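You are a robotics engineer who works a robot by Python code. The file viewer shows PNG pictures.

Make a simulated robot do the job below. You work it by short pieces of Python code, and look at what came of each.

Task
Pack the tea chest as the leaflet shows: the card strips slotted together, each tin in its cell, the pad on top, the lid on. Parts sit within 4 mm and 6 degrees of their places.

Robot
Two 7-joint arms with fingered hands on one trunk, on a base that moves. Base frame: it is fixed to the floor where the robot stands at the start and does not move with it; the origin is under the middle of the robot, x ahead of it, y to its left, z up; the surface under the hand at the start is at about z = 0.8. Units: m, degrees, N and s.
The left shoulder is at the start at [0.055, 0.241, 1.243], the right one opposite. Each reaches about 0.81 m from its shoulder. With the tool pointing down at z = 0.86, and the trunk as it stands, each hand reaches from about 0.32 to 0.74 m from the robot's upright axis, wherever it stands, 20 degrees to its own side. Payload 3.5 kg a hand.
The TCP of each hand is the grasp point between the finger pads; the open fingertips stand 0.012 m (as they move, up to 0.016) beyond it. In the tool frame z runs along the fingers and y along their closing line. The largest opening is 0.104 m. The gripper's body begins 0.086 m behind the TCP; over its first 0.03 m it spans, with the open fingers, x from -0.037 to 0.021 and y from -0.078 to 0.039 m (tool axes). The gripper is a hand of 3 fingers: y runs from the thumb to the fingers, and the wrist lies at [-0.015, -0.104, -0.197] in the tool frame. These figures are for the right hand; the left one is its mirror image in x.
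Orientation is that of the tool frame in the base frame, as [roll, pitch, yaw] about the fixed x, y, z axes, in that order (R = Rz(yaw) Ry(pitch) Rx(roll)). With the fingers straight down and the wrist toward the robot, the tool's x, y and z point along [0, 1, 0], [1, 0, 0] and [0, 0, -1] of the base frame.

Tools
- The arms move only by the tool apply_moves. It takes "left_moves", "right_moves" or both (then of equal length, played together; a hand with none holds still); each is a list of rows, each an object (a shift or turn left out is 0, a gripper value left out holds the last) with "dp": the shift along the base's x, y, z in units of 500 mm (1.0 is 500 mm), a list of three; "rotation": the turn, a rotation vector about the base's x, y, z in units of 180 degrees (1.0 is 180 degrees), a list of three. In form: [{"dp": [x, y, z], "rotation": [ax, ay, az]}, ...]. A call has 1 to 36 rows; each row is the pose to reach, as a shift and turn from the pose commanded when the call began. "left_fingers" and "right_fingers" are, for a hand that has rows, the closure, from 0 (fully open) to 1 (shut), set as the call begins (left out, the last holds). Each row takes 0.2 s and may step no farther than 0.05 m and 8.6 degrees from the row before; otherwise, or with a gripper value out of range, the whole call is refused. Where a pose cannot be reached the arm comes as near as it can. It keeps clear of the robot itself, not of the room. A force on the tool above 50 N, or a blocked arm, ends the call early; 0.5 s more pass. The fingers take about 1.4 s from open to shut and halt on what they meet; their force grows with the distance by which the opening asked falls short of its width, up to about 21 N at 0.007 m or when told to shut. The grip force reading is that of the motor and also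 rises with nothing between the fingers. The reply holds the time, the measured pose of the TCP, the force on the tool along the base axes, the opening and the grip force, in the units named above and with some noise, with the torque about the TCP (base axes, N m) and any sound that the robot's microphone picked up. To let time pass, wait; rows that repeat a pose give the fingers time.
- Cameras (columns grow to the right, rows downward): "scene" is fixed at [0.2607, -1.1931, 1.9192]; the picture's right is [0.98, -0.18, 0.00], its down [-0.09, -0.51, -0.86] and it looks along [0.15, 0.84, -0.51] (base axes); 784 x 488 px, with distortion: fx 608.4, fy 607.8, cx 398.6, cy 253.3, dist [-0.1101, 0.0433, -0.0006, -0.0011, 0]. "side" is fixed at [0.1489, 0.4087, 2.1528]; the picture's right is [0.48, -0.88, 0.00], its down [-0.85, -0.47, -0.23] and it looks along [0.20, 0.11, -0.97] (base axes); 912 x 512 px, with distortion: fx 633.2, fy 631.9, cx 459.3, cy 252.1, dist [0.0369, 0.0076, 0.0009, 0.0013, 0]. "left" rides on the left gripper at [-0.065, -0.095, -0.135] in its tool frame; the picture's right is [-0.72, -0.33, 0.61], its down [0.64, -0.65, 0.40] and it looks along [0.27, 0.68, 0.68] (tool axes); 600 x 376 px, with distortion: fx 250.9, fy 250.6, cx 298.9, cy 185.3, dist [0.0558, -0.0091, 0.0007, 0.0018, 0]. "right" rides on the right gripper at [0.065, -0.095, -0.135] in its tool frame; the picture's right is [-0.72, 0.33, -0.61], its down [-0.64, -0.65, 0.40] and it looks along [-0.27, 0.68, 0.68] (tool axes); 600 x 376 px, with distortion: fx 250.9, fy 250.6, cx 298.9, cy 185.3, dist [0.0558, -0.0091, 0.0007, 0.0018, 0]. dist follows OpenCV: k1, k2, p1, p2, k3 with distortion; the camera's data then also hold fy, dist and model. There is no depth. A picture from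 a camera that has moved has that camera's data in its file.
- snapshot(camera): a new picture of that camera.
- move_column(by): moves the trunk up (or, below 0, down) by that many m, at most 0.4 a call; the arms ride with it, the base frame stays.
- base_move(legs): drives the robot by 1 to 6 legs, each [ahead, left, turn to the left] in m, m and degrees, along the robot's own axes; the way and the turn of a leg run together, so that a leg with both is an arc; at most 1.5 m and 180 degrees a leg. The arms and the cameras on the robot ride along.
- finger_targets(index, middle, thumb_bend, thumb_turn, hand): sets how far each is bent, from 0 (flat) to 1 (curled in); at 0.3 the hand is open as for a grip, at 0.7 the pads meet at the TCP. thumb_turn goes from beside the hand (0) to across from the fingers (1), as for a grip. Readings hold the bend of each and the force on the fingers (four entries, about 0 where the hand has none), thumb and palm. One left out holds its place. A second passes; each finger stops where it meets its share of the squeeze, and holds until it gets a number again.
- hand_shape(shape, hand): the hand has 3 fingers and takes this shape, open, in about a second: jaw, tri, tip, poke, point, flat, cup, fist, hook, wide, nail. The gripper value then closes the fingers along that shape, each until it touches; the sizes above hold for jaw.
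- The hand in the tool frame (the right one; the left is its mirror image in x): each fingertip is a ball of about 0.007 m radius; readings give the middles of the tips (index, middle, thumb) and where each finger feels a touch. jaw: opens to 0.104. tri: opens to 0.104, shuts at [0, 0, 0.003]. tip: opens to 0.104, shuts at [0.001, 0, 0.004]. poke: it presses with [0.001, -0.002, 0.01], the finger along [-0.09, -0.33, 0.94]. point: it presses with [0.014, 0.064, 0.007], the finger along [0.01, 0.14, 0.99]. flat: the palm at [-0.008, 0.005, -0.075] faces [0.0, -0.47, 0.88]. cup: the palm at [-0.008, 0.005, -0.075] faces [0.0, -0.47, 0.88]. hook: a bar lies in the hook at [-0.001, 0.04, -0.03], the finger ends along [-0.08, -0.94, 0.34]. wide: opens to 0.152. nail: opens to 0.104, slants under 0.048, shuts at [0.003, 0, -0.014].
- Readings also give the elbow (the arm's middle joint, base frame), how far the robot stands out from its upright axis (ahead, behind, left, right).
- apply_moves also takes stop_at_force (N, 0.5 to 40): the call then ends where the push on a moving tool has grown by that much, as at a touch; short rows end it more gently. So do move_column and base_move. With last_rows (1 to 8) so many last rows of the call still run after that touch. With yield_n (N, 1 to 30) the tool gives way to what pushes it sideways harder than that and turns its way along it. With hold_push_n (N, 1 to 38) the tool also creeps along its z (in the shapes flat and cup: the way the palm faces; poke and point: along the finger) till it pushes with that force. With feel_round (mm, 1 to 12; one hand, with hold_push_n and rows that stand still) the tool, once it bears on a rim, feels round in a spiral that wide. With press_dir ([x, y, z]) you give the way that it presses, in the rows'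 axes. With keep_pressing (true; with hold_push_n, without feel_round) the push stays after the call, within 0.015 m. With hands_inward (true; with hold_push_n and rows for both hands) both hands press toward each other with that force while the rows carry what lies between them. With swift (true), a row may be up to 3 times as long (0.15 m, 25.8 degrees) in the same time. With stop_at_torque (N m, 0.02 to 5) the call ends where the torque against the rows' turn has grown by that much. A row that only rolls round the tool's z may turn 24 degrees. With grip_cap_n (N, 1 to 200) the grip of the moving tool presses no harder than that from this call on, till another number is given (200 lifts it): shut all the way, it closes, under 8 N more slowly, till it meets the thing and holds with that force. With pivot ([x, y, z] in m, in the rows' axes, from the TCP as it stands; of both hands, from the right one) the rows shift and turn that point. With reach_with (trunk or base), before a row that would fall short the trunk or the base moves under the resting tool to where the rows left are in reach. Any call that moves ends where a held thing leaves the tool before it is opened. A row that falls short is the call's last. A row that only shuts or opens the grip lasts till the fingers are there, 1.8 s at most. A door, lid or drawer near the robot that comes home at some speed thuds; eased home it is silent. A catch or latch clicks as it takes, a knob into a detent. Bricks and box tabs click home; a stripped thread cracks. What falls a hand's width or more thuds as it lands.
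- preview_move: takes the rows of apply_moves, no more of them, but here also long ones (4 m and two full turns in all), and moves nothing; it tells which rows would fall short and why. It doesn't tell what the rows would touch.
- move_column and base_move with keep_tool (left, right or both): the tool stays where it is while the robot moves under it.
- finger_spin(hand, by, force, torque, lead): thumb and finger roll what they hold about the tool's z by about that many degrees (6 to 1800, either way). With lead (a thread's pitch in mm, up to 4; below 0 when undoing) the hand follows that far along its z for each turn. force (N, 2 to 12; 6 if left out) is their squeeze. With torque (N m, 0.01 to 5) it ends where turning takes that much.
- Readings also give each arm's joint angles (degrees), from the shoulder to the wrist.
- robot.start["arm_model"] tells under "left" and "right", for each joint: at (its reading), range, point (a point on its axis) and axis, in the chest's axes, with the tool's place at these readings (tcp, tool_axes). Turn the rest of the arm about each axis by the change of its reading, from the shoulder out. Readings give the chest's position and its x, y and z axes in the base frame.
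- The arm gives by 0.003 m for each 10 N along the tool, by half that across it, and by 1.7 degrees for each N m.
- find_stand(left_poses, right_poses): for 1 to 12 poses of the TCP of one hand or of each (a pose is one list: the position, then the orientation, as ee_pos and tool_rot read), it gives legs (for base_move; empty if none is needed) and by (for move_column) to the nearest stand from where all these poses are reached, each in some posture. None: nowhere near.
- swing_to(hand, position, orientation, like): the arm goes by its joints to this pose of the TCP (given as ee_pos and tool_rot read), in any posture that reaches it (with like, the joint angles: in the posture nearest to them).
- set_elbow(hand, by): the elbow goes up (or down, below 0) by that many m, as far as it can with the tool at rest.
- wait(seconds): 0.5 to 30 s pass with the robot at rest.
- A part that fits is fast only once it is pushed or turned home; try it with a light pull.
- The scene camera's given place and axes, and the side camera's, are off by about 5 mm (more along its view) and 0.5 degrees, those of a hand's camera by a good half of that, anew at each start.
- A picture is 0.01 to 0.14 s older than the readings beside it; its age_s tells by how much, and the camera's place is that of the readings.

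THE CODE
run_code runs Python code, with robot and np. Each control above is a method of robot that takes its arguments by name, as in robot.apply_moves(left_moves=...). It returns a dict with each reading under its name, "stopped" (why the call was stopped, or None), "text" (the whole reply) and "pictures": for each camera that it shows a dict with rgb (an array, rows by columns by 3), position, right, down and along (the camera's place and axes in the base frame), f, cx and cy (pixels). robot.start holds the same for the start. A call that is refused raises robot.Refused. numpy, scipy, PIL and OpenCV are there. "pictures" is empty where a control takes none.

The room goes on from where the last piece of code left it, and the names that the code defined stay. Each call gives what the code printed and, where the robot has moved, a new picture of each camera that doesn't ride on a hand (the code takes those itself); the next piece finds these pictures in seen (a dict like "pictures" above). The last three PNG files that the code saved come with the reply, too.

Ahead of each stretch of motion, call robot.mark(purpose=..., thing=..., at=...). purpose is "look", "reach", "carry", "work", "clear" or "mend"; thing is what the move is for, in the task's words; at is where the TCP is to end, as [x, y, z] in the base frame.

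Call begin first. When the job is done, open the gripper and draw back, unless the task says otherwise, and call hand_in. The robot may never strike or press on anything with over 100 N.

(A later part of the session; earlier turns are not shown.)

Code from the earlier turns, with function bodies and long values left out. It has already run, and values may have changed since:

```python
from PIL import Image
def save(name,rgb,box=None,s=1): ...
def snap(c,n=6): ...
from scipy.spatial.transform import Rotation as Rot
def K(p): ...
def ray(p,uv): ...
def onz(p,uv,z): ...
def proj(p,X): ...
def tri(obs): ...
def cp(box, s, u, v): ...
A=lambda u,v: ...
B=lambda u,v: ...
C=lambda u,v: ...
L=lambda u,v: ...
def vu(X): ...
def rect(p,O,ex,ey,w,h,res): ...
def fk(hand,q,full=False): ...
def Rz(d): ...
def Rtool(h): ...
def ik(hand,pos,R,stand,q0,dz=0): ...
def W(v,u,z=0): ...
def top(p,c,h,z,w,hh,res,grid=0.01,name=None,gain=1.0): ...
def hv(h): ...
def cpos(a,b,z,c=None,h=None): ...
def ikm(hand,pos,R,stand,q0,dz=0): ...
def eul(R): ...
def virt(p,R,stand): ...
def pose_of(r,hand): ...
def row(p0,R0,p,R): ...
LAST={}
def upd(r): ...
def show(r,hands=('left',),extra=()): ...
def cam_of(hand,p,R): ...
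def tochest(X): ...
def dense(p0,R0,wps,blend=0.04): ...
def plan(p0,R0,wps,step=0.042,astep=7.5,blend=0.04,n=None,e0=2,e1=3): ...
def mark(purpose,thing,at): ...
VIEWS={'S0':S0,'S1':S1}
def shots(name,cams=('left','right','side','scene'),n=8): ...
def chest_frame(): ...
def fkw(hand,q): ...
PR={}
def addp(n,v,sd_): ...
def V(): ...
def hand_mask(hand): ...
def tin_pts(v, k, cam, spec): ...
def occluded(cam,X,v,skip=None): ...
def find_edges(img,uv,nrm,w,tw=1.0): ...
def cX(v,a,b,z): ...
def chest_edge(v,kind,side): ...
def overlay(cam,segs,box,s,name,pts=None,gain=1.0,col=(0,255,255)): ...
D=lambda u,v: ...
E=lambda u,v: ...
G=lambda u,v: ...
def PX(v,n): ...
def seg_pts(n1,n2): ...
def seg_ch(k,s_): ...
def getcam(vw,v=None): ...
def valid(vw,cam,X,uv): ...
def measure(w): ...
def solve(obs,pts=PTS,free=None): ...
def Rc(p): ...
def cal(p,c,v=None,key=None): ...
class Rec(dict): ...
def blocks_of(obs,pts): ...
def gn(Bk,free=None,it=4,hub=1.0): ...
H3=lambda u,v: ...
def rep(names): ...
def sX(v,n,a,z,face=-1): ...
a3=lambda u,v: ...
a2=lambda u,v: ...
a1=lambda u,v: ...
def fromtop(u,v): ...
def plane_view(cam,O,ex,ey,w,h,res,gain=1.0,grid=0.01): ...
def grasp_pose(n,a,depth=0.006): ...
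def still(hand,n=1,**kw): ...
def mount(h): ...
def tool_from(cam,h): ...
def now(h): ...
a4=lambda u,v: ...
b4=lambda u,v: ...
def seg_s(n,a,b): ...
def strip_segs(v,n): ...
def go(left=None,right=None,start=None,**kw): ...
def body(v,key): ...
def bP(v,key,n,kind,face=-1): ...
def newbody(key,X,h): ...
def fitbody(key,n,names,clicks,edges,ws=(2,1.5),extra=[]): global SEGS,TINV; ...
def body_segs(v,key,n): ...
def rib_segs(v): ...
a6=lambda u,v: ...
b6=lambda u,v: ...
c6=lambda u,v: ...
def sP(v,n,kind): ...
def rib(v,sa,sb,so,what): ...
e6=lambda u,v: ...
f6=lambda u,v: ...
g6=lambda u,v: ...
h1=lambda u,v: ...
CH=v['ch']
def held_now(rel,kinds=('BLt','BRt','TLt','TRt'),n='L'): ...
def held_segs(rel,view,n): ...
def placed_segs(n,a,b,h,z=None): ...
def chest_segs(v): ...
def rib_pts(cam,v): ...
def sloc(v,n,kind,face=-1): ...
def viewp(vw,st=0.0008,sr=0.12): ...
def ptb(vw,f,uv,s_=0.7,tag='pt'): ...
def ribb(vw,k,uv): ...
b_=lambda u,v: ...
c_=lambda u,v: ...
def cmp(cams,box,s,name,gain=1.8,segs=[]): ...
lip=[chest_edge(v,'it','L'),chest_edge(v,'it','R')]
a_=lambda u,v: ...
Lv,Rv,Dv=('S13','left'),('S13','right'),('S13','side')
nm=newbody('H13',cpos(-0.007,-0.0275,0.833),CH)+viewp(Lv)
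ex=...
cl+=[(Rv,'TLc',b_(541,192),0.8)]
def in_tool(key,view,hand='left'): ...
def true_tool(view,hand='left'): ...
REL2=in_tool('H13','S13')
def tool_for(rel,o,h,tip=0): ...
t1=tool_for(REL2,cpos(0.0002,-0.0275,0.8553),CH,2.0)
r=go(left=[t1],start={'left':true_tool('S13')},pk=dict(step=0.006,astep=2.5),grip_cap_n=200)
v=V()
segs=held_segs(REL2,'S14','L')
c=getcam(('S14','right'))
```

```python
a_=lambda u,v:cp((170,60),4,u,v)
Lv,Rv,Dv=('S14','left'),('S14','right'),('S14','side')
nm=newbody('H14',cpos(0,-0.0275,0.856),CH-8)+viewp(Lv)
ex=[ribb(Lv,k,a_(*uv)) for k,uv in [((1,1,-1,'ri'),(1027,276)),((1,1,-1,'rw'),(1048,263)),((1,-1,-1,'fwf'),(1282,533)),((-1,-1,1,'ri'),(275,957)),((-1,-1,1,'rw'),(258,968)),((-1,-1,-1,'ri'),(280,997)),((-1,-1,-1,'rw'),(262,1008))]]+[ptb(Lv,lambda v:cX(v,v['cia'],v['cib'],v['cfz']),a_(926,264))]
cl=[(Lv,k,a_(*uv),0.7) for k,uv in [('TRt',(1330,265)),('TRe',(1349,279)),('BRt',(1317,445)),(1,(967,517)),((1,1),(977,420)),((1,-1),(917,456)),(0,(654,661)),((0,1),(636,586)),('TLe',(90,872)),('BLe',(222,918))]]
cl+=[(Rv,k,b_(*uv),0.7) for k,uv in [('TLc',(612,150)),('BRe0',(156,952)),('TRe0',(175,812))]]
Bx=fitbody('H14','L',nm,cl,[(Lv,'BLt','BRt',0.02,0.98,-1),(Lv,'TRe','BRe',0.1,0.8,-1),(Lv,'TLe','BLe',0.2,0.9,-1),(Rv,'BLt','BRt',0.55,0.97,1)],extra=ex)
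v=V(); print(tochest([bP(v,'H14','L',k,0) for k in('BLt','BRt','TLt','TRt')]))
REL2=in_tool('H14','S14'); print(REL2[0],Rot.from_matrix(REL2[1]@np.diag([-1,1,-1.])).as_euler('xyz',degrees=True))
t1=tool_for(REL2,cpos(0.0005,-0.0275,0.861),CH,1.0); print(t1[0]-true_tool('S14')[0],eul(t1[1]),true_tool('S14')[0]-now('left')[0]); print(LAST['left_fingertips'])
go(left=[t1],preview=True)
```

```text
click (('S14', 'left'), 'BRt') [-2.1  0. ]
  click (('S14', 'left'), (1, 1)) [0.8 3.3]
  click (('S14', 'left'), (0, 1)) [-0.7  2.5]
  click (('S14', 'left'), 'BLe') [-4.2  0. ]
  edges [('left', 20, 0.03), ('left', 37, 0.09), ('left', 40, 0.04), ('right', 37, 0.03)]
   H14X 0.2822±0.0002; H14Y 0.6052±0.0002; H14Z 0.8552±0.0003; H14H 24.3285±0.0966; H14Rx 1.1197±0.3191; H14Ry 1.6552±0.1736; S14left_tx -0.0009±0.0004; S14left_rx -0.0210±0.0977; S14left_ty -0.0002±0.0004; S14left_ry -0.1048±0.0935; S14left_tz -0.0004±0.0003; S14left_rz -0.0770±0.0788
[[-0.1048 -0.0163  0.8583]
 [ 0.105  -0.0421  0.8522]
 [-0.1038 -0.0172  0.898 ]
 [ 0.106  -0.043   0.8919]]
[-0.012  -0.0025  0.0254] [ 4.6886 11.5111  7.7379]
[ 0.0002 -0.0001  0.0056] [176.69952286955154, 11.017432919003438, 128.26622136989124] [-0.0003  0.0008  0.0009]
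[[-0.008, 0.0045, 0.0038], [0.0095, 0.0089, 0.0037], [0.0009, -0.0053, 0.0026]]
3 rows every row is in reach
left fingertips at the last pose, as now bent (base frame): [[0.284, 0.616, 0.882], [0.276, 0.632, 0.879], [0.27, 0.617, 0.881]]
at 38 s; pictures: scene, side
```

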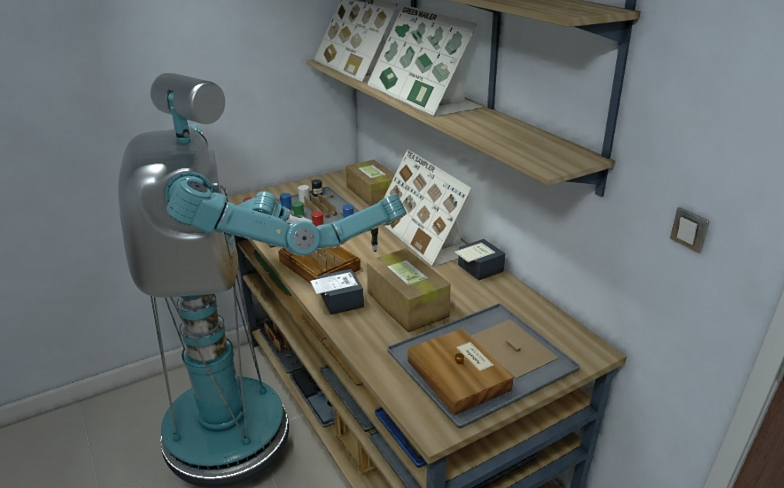

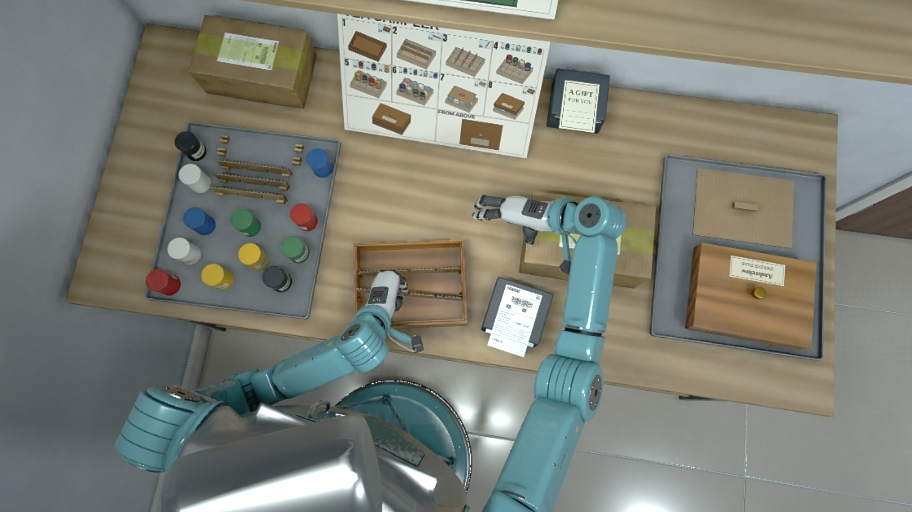

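```python
t1=tool_for(REL2,cpos(0.0002,-0.0275,0.857),CH,2.0)
mark('mend','long card strip',t1[0])
r=go(left=[t1],start={'left':true_tool('S14')},pk=dict(step=0.006,astep=2.5))
show(r); print(held_now(REL2))
S=shots('S15',('left','right','side'))
v=V(); segs=held_segs(REL2,'S15','L'); c=getcam(('S15','left'))
overlay(c,segs,(170,60,540,350),4,'a.png',gain=1.6,pts=rib_pts(c,v));
c=getcam(('S15','right'))
overlay(c,segs,(60,35,230,215),6,'b.png',gain=1.5,pts=rib_pts(c,v));
```

```text
t 39.6 stopped: None
  left [0.2758, 0.6197, 0.8794] [176.7, 10.2, 127.8] F [0.2, -0.6, -0.2] T [0.02, 0.01, -0.02] w 0.0002 gf 21.3 ff [12.2, 8.8, 0.1, 0.0, 21.0, 0.0]
   q [9.1, 2.6, -44.7, 121.2, -32.8, -99.6, 67.6] elb [-0.0419, 0.7457, 0.9402]
  # left joints allow a turn about the tool's z of: [340.0, -10.0]
[[-0.1055 -0.0255  0.8598]
 [ 0.1058 -0.0271  0.853 ]
 [-0.1042 -0.0256  0.8995]
 [ 0.1071 -0.0271  0.8927]]
at 40 s; pictures: scene, side, a.png, b.png
```

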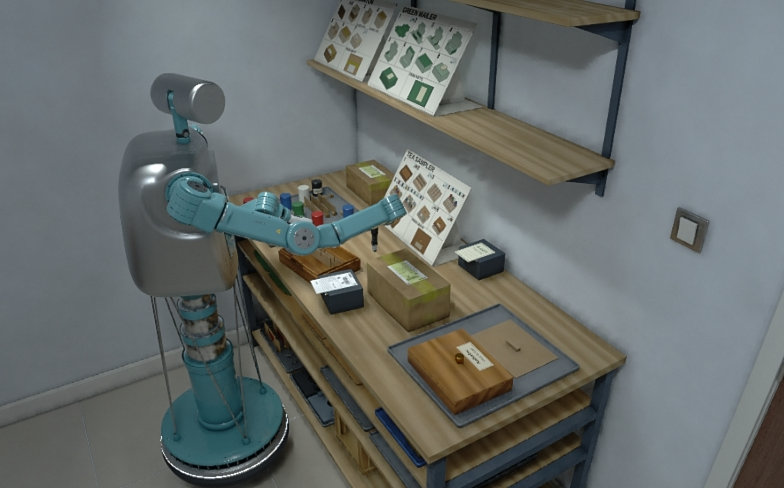

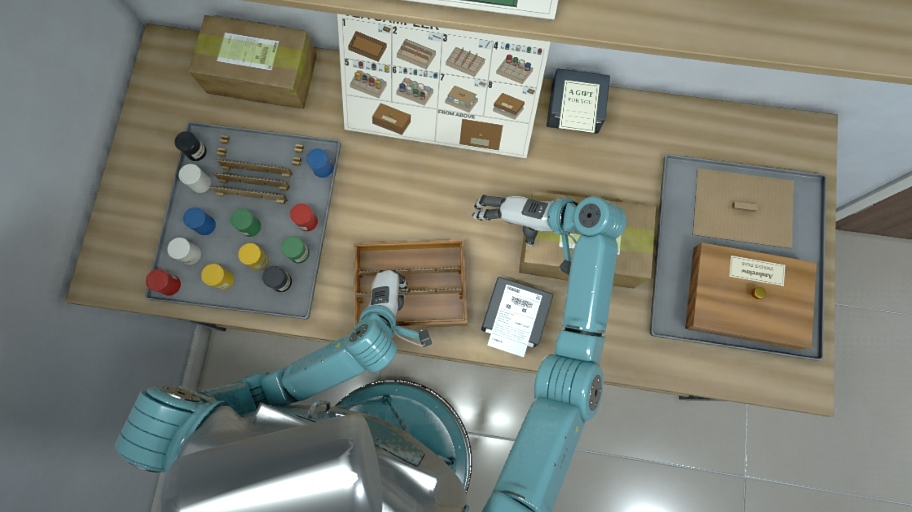

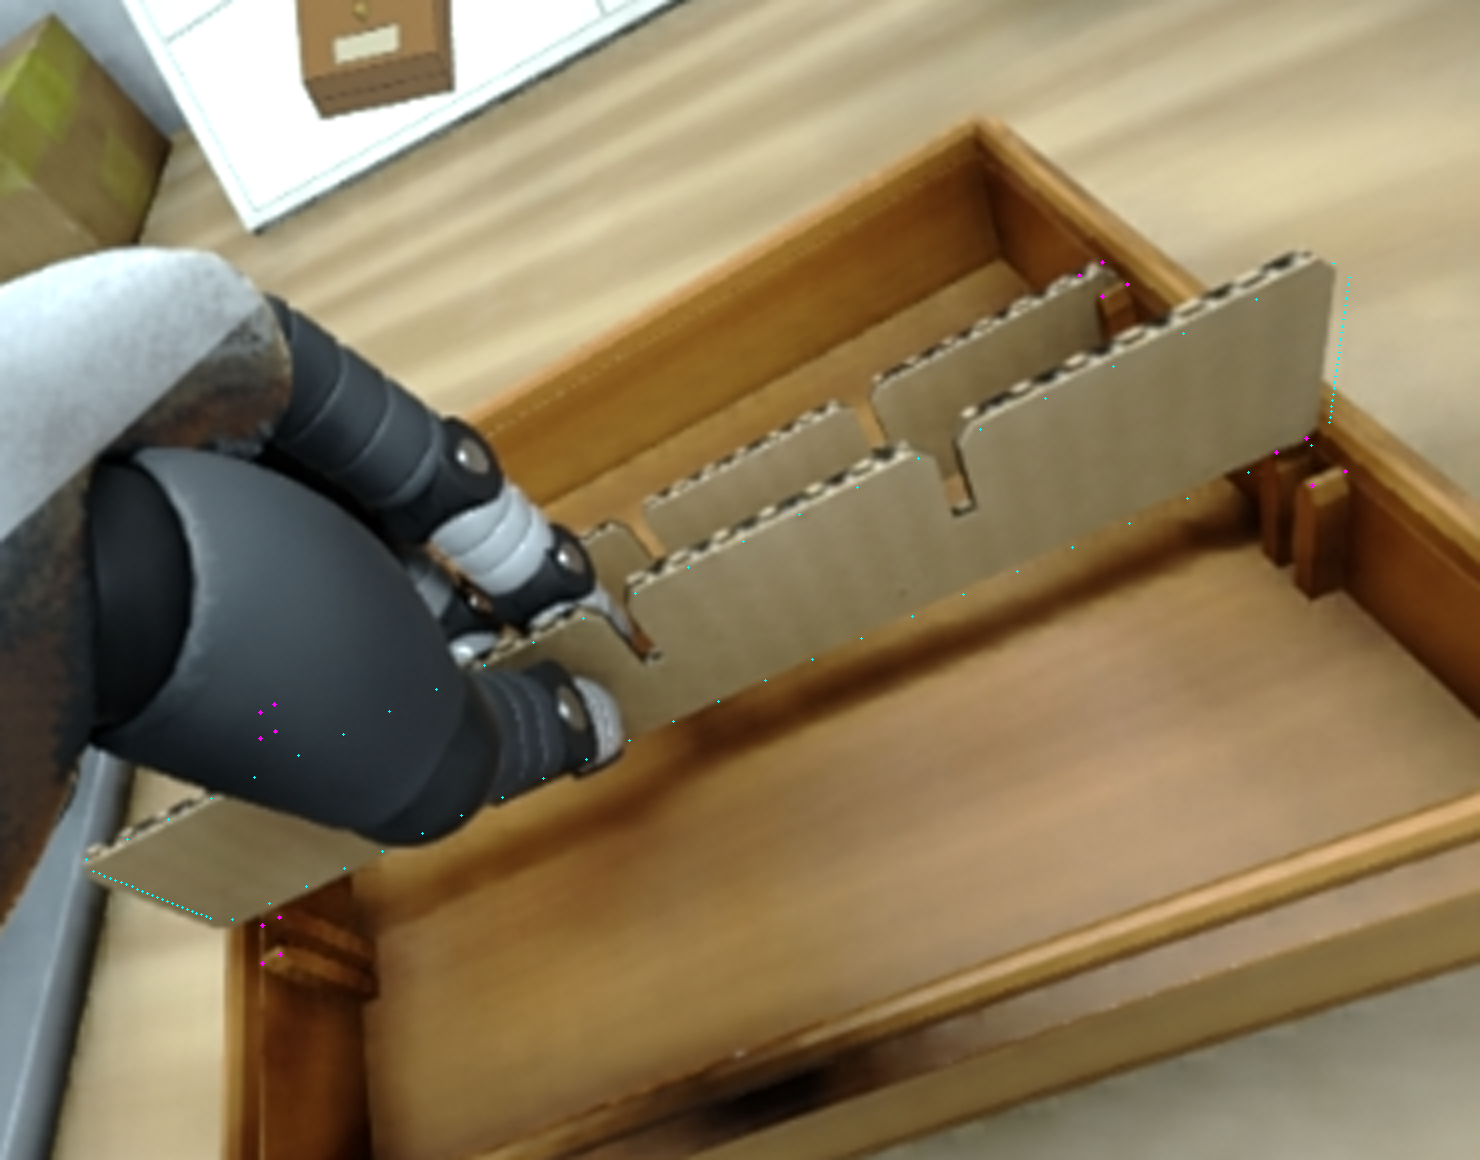

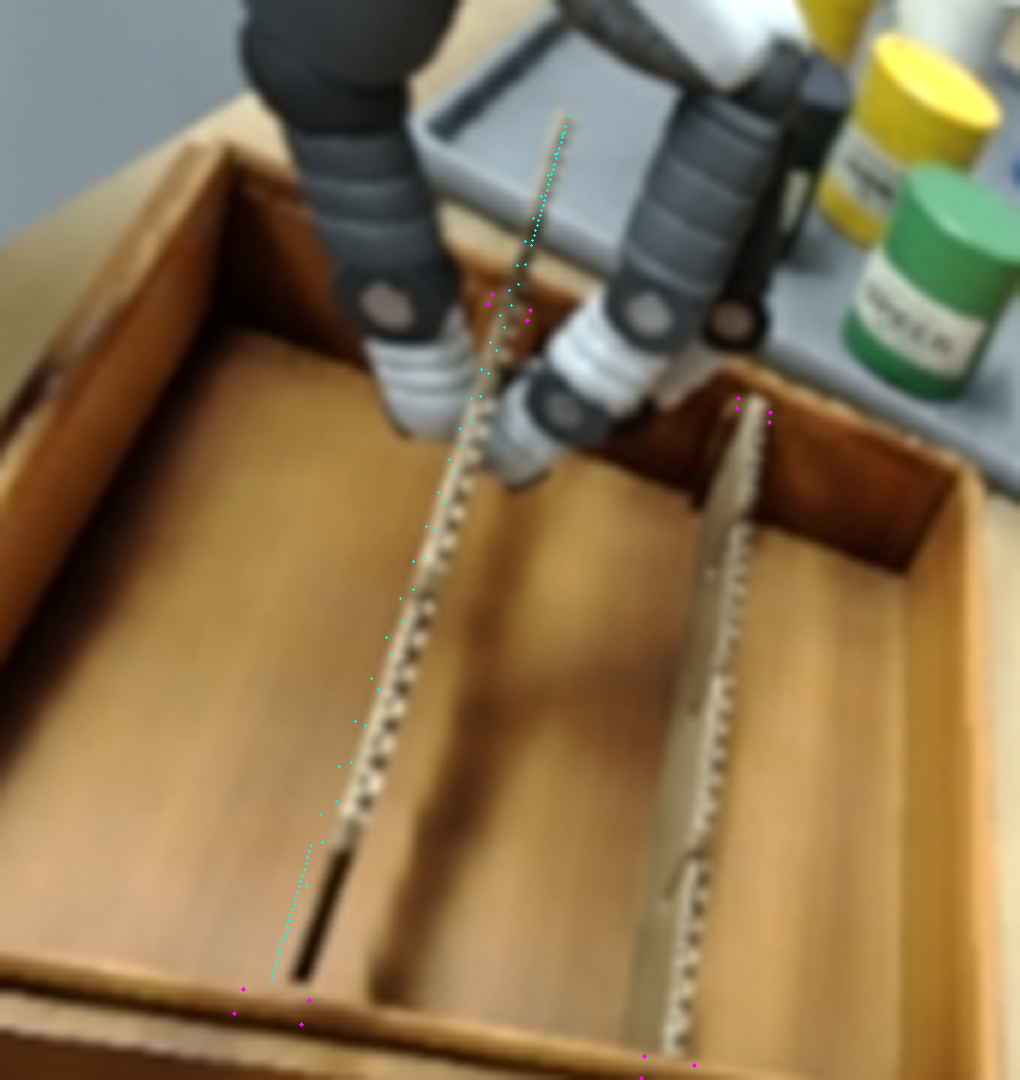

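```python
Lv,Rv,Dv=('S15','left'),('S15','right'),('S15','side')
nm=newbody('H15',cpos(0,-0.0275,0.856),CH)+viewp(Lv)
ex=[ribb(Lv,k,a_(*uv)) for k,uv in [((1,-1,-1,'ri'),(1311,484)),((1,-1,-1,'rw'),(1343,468)),((1,-1,-1,'fif'),(1311,599)),((1,-1,-1,'fwf'),(1339,588)),((1,-1,1,'fif'),(1283,567)),((1,1,-1,'ri'),(1103,295)),((1,1,-1,'rw'),(1126,284)),((-1,-1,-1,'ri'),(282,949)),((-1,-1,-1,'rw'),(265,960))]]+[ptb(Lv,lambda v:cX(v,v['cia'],v['cib'],v['cfz']),a_(1001,258))]
cl=[(Lv,k,a_(*uv),0.7) for k,uv in [('TRt',(1316,259)),('TRe',(1335,270)),('BRt',(1302,440)),(1,(963,514)),((1,1),(972,417)),((1,-1),(911,452)),(0,(653,659)),((0,1),(635,585)),('TLe',(88,875)),('BLe',(215,926))]]
cl+=[(Rv,k,b_(*uv),0.7) for k,uv in [('TLc',(563,112)),('BRe0',(301,980)),('TRe0',(341,853))]]
Bx=fitbody('H15','L',nm,cl,[(Lv,'BLt','BRt',0.02,0.98,-1),(Lv,'TRe','BRe',0.1,0.8,-1),(Lv,'TLe','BLe',0.2,0.9,-1)],extra=ex)
v=V(); print(tochest([bP(v,'H15','L',k,0) for k in('BLt','BRt','TLt','TRt')]))
REL2=in_tool('H15','S15')
t1=tool_for(REL2,cpos(0.0006,-0.0275,0.853),CH,1.5); print(t1[0]-true_tool('S15')[0],eul(t1[1]),true_tool('S15')[0]-now('left')[0])
# right edge of the chest in the right camera, to check that camera's pose now
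c=getcam(Rv); overlay(c,chest_segs(v),(0,25,260,260),5,'b.png',gain=1.3);
```

```text
click (('S15', 'left'), (1, 1)) [0.6 2. ]
  click (('S15', 'left'), (0, 1)) [-0.6  1.5]
  click (('S15', 'left'), 'BLe') [-2.6  0.1]
  edges [('left', 9, -0.0), ('left', 38, 0.04), ('left', 38, -0.01)]
   H15X 0.2840±0.0002; H15Y 0.6065±0.0002; H15Z 0.8567±0.0003; H15H 32.0096±0.1073; H15Rx -1.0036±0.3477; H15Ry 2.1604±0.1708; S15left_tx -0.0001±0.0004; S15left_rx -0.0309±0.0972; S15left_ty 0.0002±0.0004; S15left_ry -0.0342±0.0934; S15left_tz -0.0007±0.0003; S15left_rz -0.0410±0.0816
[[-0.1057 -0.0281  0.8607]
 [ 0.1055 -0.0258  0.8527]
 [-0.1042 -0.0274  0.9004]
 [ 0.107  -0.0251  0.8924]]
[-0.0004 -0.0008 -0.0039] [175.59482752596446, 10.941327617876002, 127.0481744802498] [-0.0006 -0.0003  0.0004]
at 40 s; pictures: b.png
```

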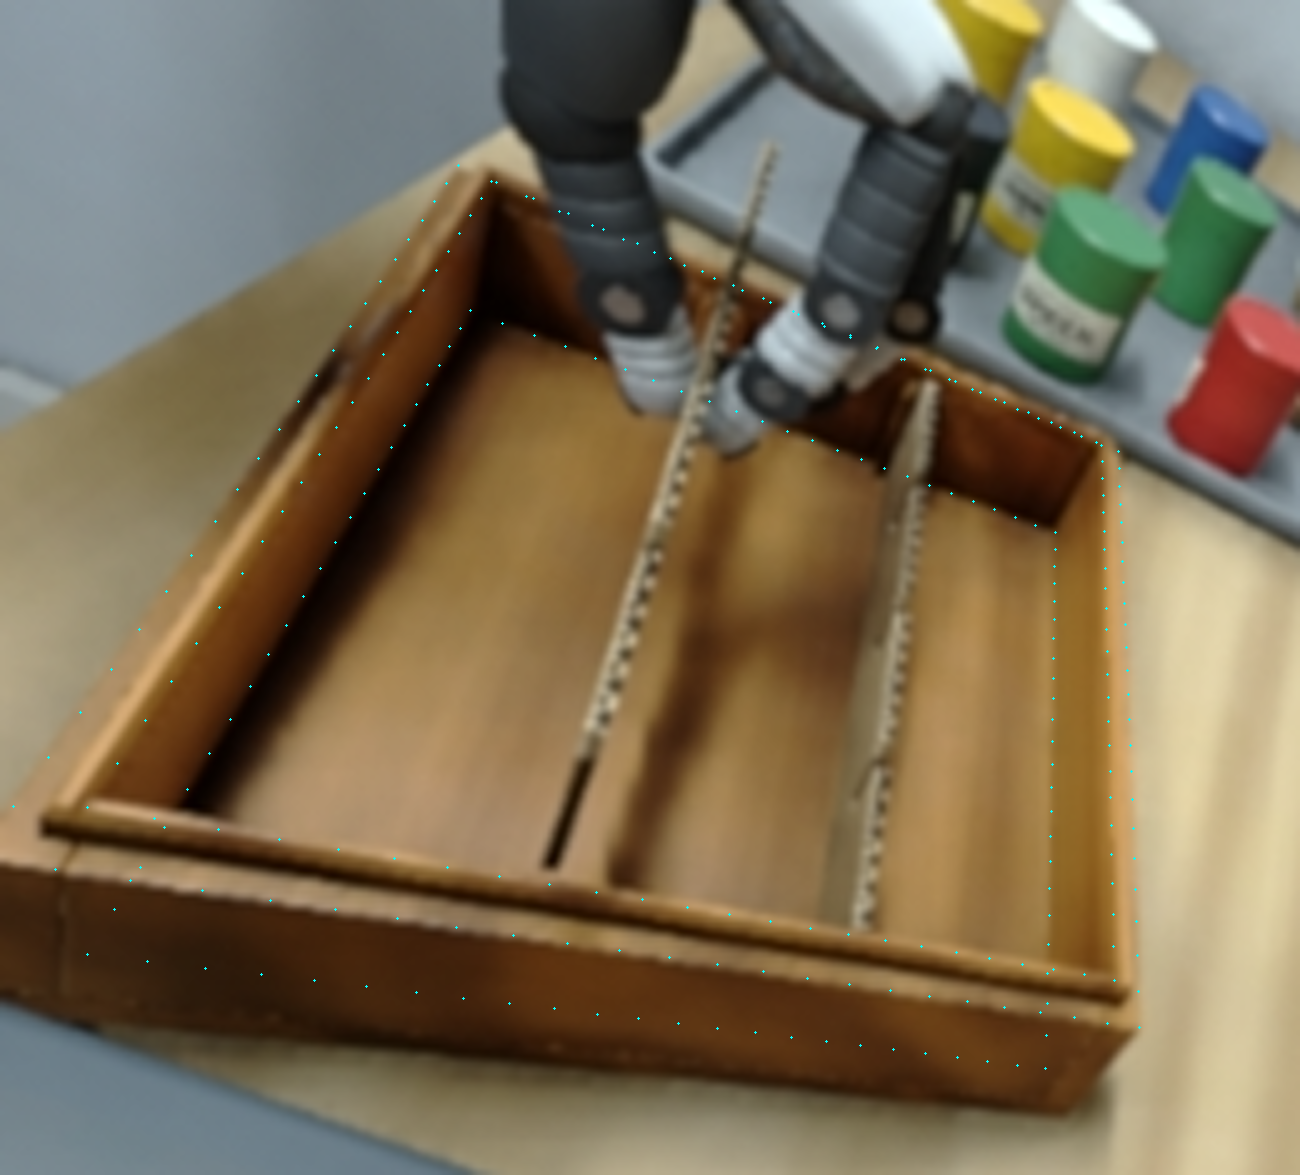

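```python
t1=tool_for(REL2,cpos(0.0007,-0.0275,0.8535),CH,2.0); t2=tool_for(REL2,cpos(0.0009,-0.0275,0.848),CH,1.2); t3=tool_for(REL2,cpos(0.0007,-0.0275,0.842),CH,0.6)
mark('carry','long card strip',tool_for(REL2,cpos(0,-0.0275,v['cfz']),CH)[0])
r=go(left=[t1,t2,t3],start={'left':true_tool('S15')},pk=dict(step=0.003,astep=1,blend=0.001,e0=1,e1=1),stop_at_force=7)
show(r); print(held_now(REL2))
S=shots('S16',('left','right'))
v=V(); segs=held_segs(REL2,'S16','L'); c=getcam(('S16','left'))
overlay(c,segs,(170,60,540,350),4,'a.png',gain=1.6,pts=rib_pts(c,v));
c=getcam(('S16','right'))
overlay(c,segs,(60,35,230,215),6,'b.png',gain=1.5,pts=rib_pts(c,v));
```

```text
t 41.1 stopped: None
  left [0.2744, 0.619, 0.8644] [175.6, 11.6, 127.2] F [-1.3, 3.9, 0.8] T [-0.04, -0.05, 0.05] w 0.0002 gf 20.8 ff [14.5, 5.6, 0.0, 0.1, 19.4, 0.0]
   q [7.0, 4.3, -45.2, 120.1, -33.4, -94.9, 70.4] elb [-0.0517, 0.7525, 0.9395]
  # left joints allow a turn about the tool's z of: [350.0, -10.0]
[[-0.1057 -0.0278  0.8431]
 [ 0.1057 -0.0275  0.8397]
 [-0.1051 -0.0279  0.8828]
 [ 0.1063 -0.0276  0.8795]]
at 41 s; pictures: scene, side, a.png, b.png
```

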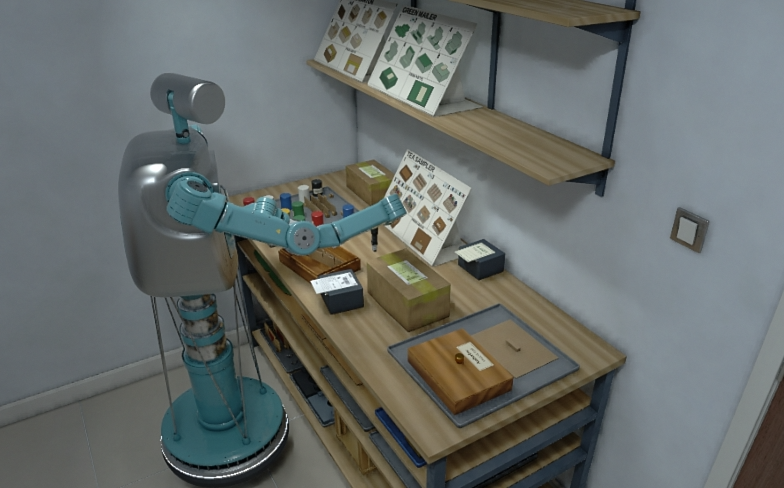

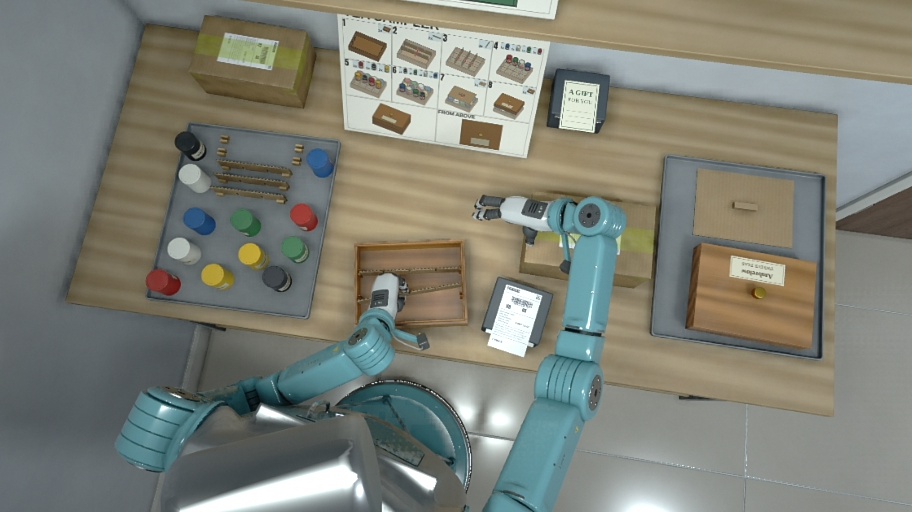

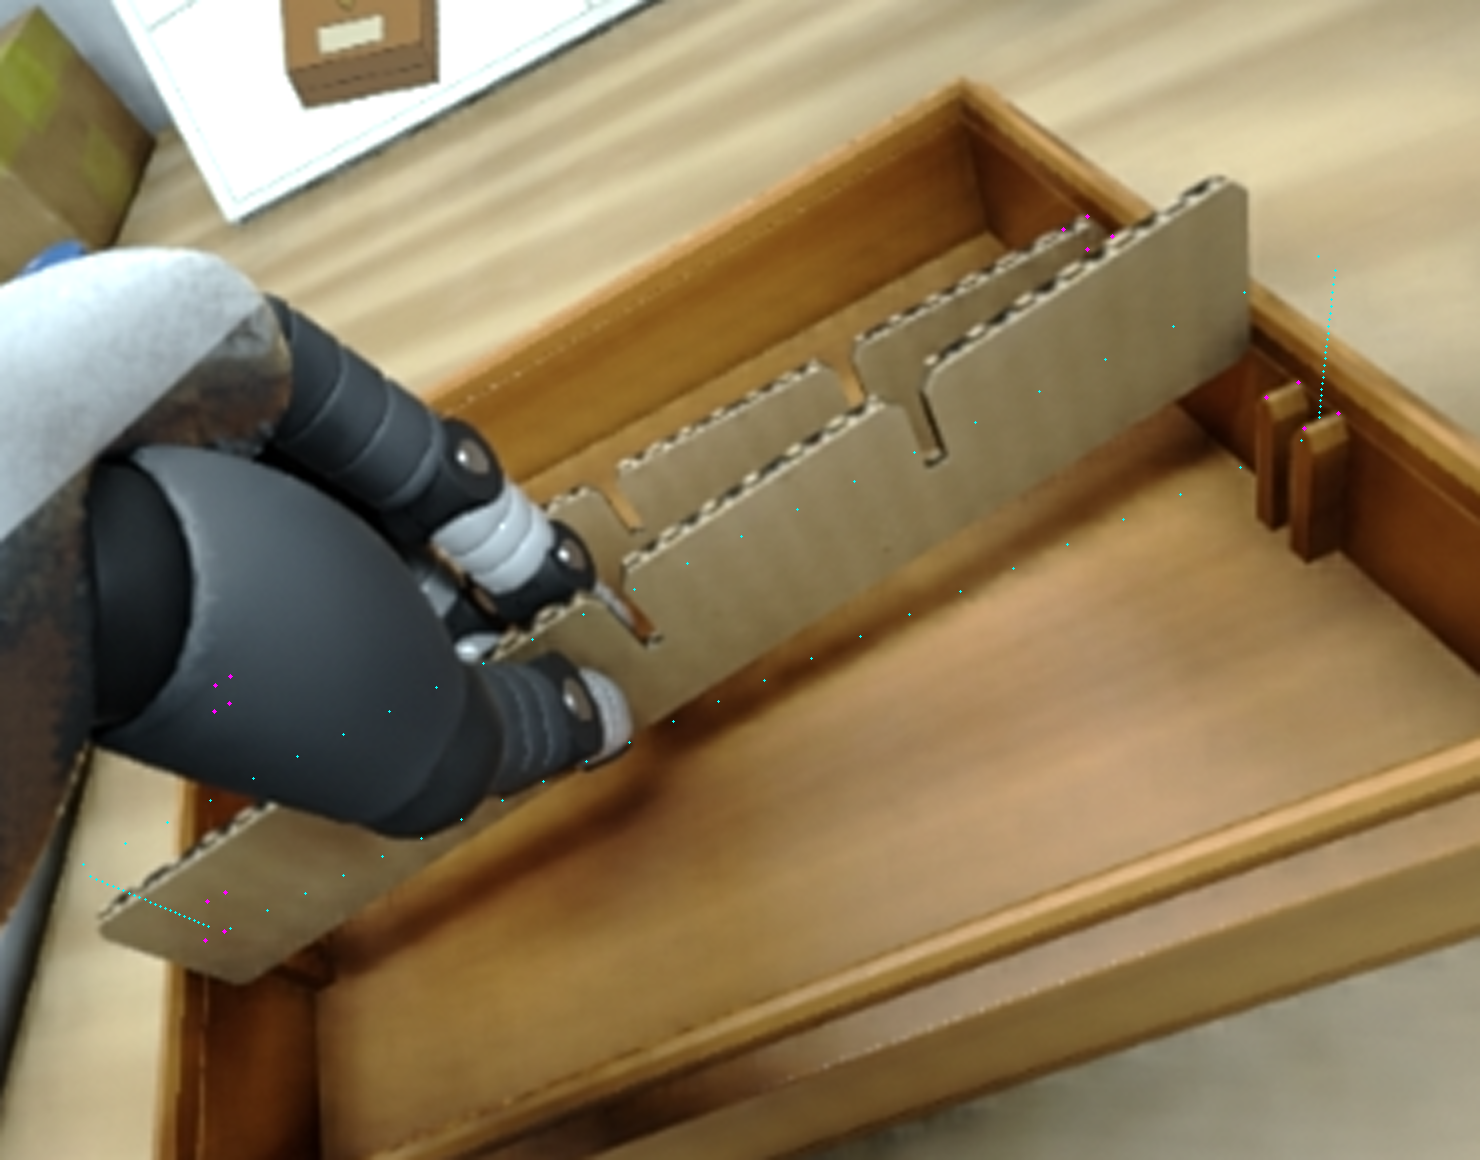

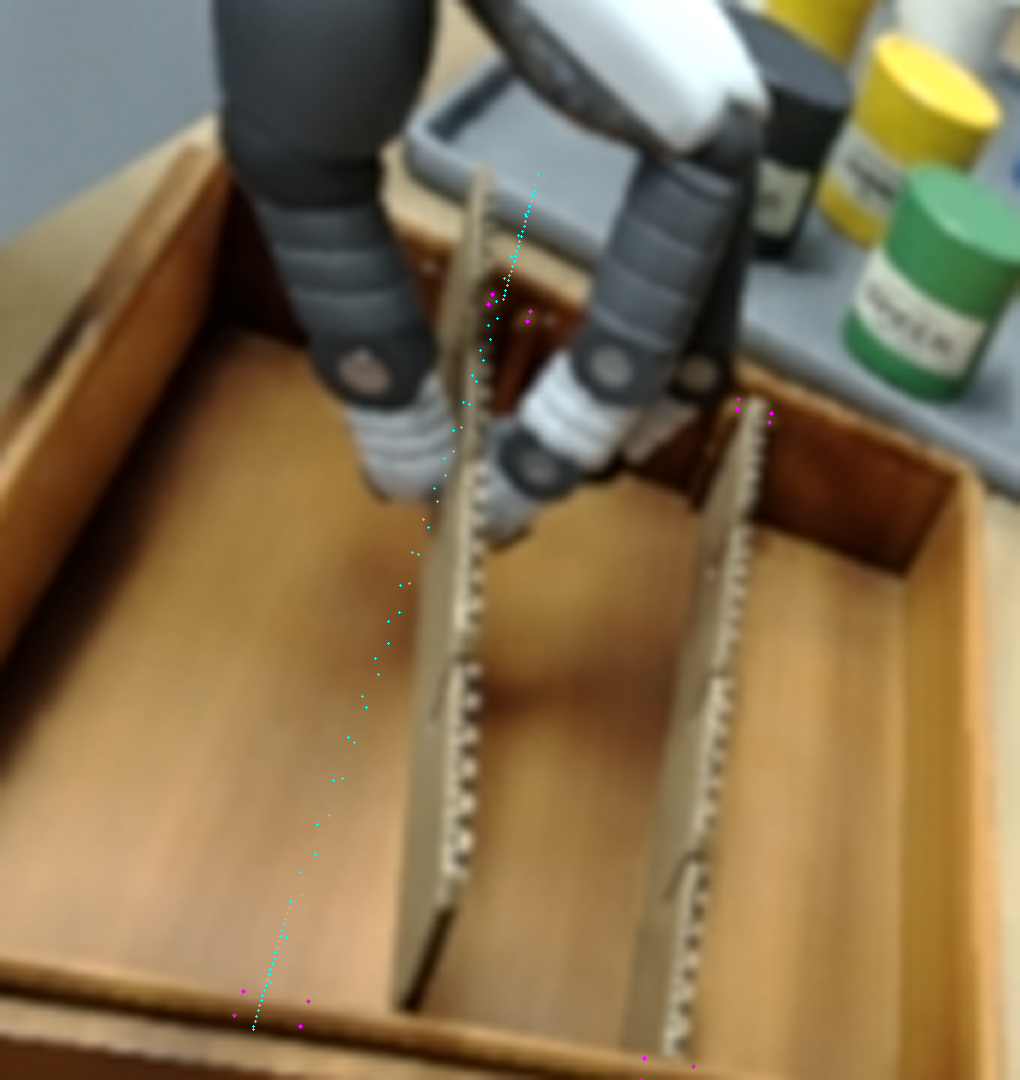

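```python
p,R=now('left')
t=p+hv(CH-90)*(-0.0008)+[0,0,0.011]
mark('mend','long card strip',t)
r=go(left=[(t,R)],start={'left':(p,R)},pk=dict(step=0.005),grip_cap_n=12)
show(r,extra=('left_fingertips',))
S=shots('S17',('left','right'))
v=V(); segs=held_segs(REL2,'S17','L'); c=getcam(('S17','left'))
overlay(c,segs,(170,60,540,350),4,'a.png',gain=1.6,pts=rib_pts(c,v));
c=getcam(('S17','right'))
overlay(c,segs,(60,35,230,215),6,'b.png',gain=1.5,pts=rib_pts(c,v));
```

```text
t 42.4 stopped: None
  left [0.2734, 0.6189, 0.8754] [175.5, 11.6, 127.0] F [-0.1, 0.2, 0.5] T [0.03, 0.0, 0.03] w 0.0002 gf 12.1 ff [7.9, 3.6, 0.0, 0.0, 11.5, 0.1]
   q [7.5, 3.9, -45.1, 121.7, -33.4, -96.7, 68.9] elb [-0.047, 0.7507, 0.9401]
  # left_fingertips: [[-0.0055, 0.0072, 0.0044], [0.0118, 0.0059, 0.0033], [-0.0017, -0.0064, 0.0027]]
  # left joints allow a turn about the tool's z of: [350.0, -10.0]
at 42 s; pictures: scene, side, a.png, b.png
```

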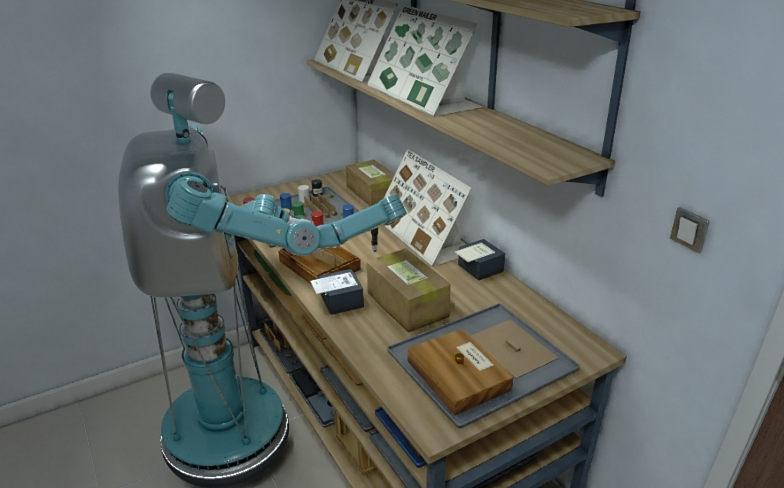

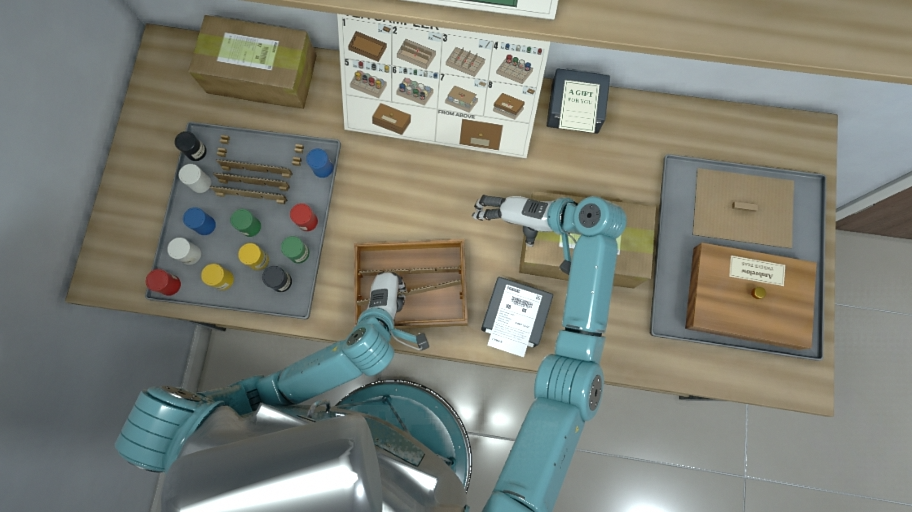

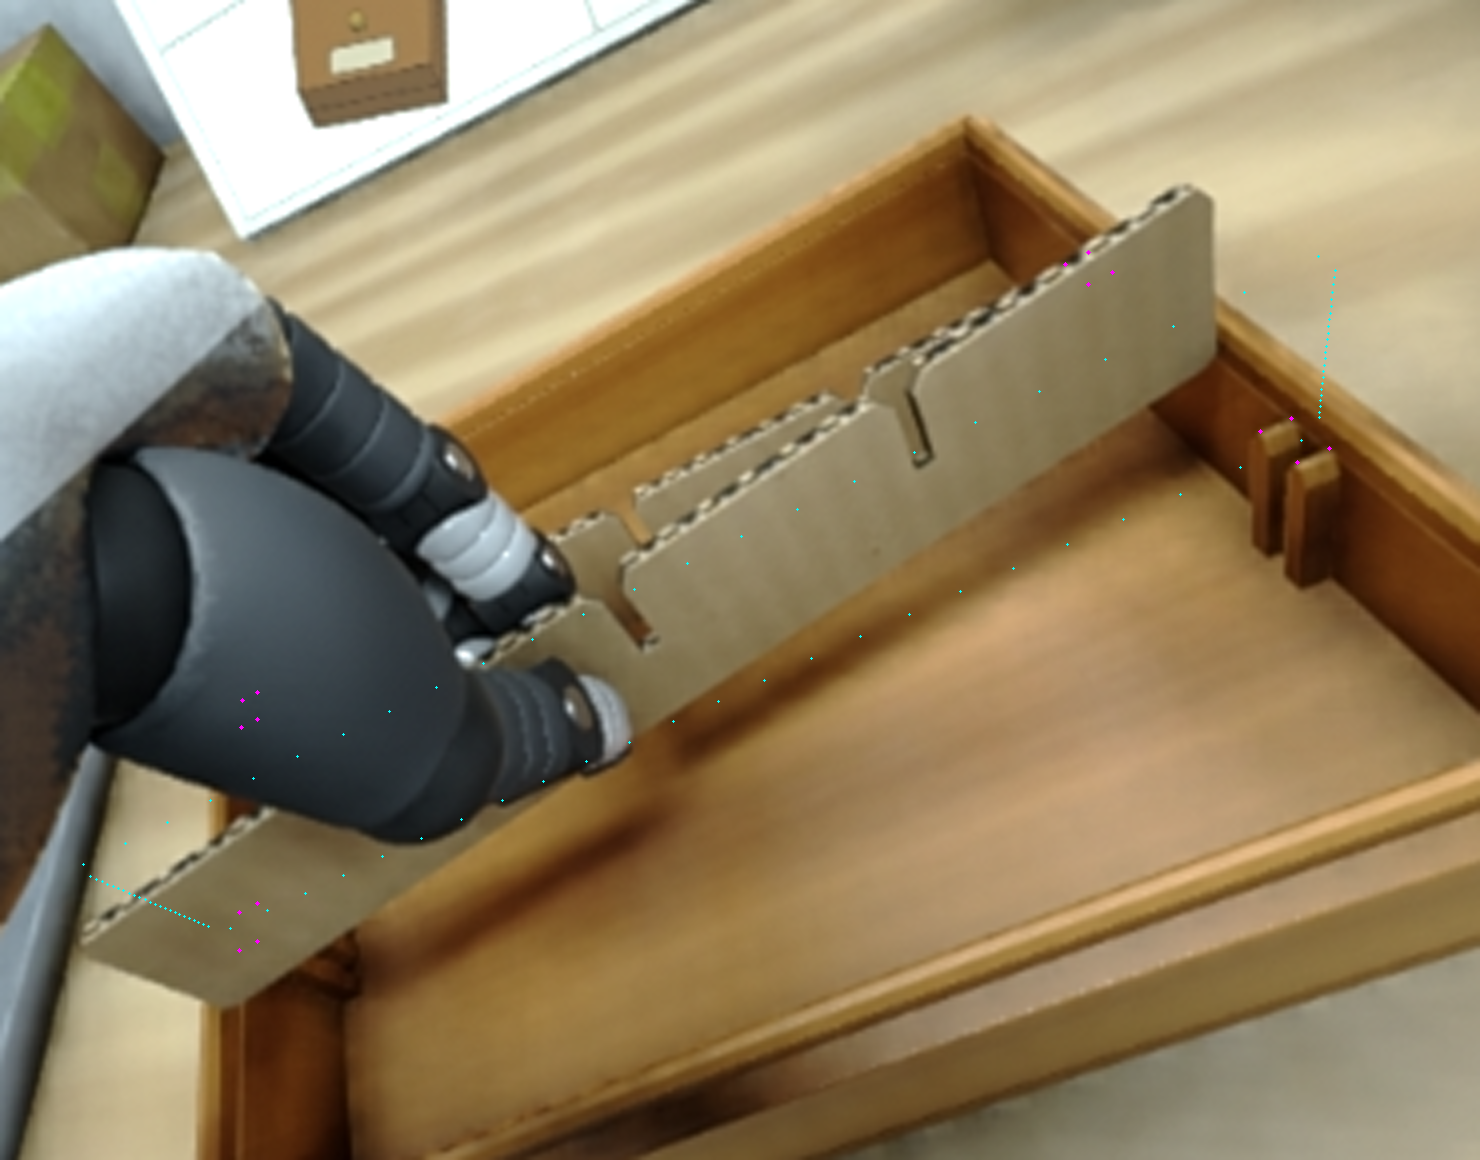

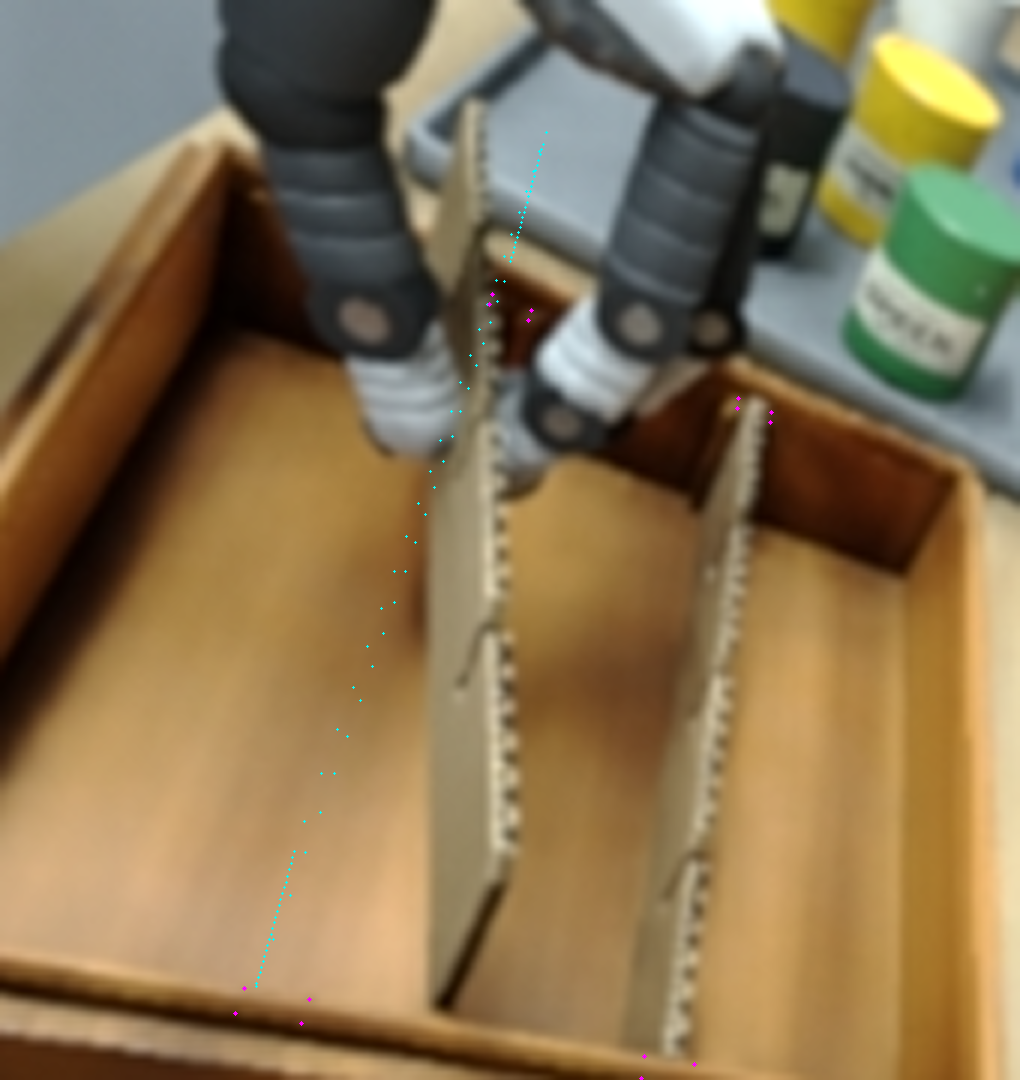

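```python
Lv,Rv=('S17','left'),('S17','right')
nm=newbody('H17',cpos(0,-0.0275,0.853),CH+9)+viewp(Lv)
ex=[ribb(Lv,k,a_(*uv)) for k,uv in [((1,-1,1,'ri'),(1262,436)),((1,-1,1,'rw'),(1294,421)),((1,-1,1,'fif'),(1269,556)),((1,-1,-1,'ri'),(1299,466)),((1,-1,-1,'rw'),(1333,451)),((1,-1,-1,'fif'),(1301,589)),((1,-1,-1,'fwf'),(1331,578)),((-1,-1,-1,'fif'),(358,995))]]+[ptb(Lv,lambda v:cX(v,v['cia'],v['cib'],v['cfz']),a_(991,259))]
cl=[(Lv,k,a_(*uv),0.7) for k,uv in [('TRt',(1196,190)),('TRe',(1213,202)),('BRt',(1208,368)),(1,(923,467)),((1,1),(920,367)),((1,-1),(867,405)),(0,(652,649)),((0,1),(628,569)),('TLe',(84,950)),('BLe',(213,1006))]]
cl+=[(Rv,k,b_(*uv),0.7) for k,uv in [('TLc',(474,98)),('BRe0',(444,1005)),('TRe0',(497,888)),(1,(459,686))]]
Bx=fitbody('H17','L',nm,cl,[(Lv,'BLt','BRt',0.02,0.98,-1),(Lv,'TRe','BRe',0.1,0.8,-1),(Lv,'TLe','BLe',0.2,0.9,-1),(Rv,'BLt','BRt',0.55,0.97,-1)],extra=ex)
v=V(); print(tochest([bP(v,'H17','L',k,0) for k in('BLt','BRt','TLt','TRt')]))
REL2=in_tool('H17','S17'); print(REL2[0],Rot.from_matrix(REL2[1]@np.diag([-1,1,-1.])).as_euler('xyz',degrees=True))
t1=tool_for(REL2,cpos(0.0,-0.0275,0.851),CH,0); print(t1[0]-true_tool('S17')[0],eul(t1[1]),true_tool('S17')[0]-now('left')[0])
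```

```text
click (('S17', 'left'), 1) [ 0.5 -1.7]
  click (('S17', 'left'), (1, -1)) [ 2.4 -0.5]
  click (('S17', 'left'), 0) [-0.8 -1.8]
  click (('S17', 'left'), 'TLe') [1.5 2.6]
  click (('S17', 'right'), 1) [-0.2  1.7]
  edges [('left', 21, 0.04), ('left', 40, 0.02), ('left', 40, 0.06), ('right', 33, 0.04)]
   H17X 0.2851±0.0002; H17Y 0.6070±0.0002; H17Z 0.8520±0.0004; H17H 41.1947±0.1161; H17Rx -1.0921±0.3318; H17Ry 0.8370±0.1809; S17left_tx -0.0002±0.0004; S17left_rx 0.0251±0.0978; S17left_ty -0.0005±0.0004; S17left_ry -0.0608±0.0944; S17left_tz -0.0001±0.0003; S17left_rz -0.0393±0.0878
[[-0.1041 -0.0437  0.8536]
 [ 0.1042 -0.0076  0.8505]
 [-0.1037 -0.0429  0.8933]
 [ 0.1046 -0.0068  0.8902]]
[-0.0122 -0.0002  0.0258] [ 4.895  12.6722 -3.2509]
[ 0.0002  0.001  -0.0013] [174.26725869963153, 12.32062129435588, 116.94597510631009] [0.0004 0.0002 0.0006]
at 42 s; pictures: none, as the robot has not moved
```

```python
t1=tool_for(REL2,cpos(0.0,-0.0275,0.8505),CH,0)
mark('mend','long card strip',t1[0])
r=go(left=[t1],start={'left':true_tool('S17')},pk=dict(step=0.006,astep=2.5))
show(r); print(held_now(REL2))
S=shots('S18',('left','right'))
v=V(); segs=held_segs(REL2,'S18','L'); c=getcam(('S18','left'))
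overlay(c,segs,(170,60,540,350),4,'a.png',gain=1.6,pts=rib_pts(c,v));
c=getcam(('S18','right'))
overlay(c,segs,(60,35,230,215),6,'b.png',gain=1.5,pts=rib_pts(c,v));
```

```text
t 44.2 stopped: None
  left [0.2751, 0.6209, 0.8735] [174.6, 12.1, 116.8] F [0.5, 0.2, 0.5] T [-0.01, 0.0, -0.02] w 0.0002 gf 11.7 ff [7.5, 3.7, 0.1, 0.0, 11.1, 0.0]
   q [10.2, 12.2, -47.2, 124.7, -23.8, -92.2, 67.8] elb [-0.0425, 0.7952, 0.9482]
  # left joints allow a turn about the tool's z of: [340.0, -30.0]
[[-0.1055 -0.0263  0.8509]
 [ 0.1059 -0.0268  0.8505]
 [-0.1055 -0.026   0.8906]
 [ 0.106  -0.0265  0.8902]]
at 44 s; pictures: scene, side, a.png, b.png
```

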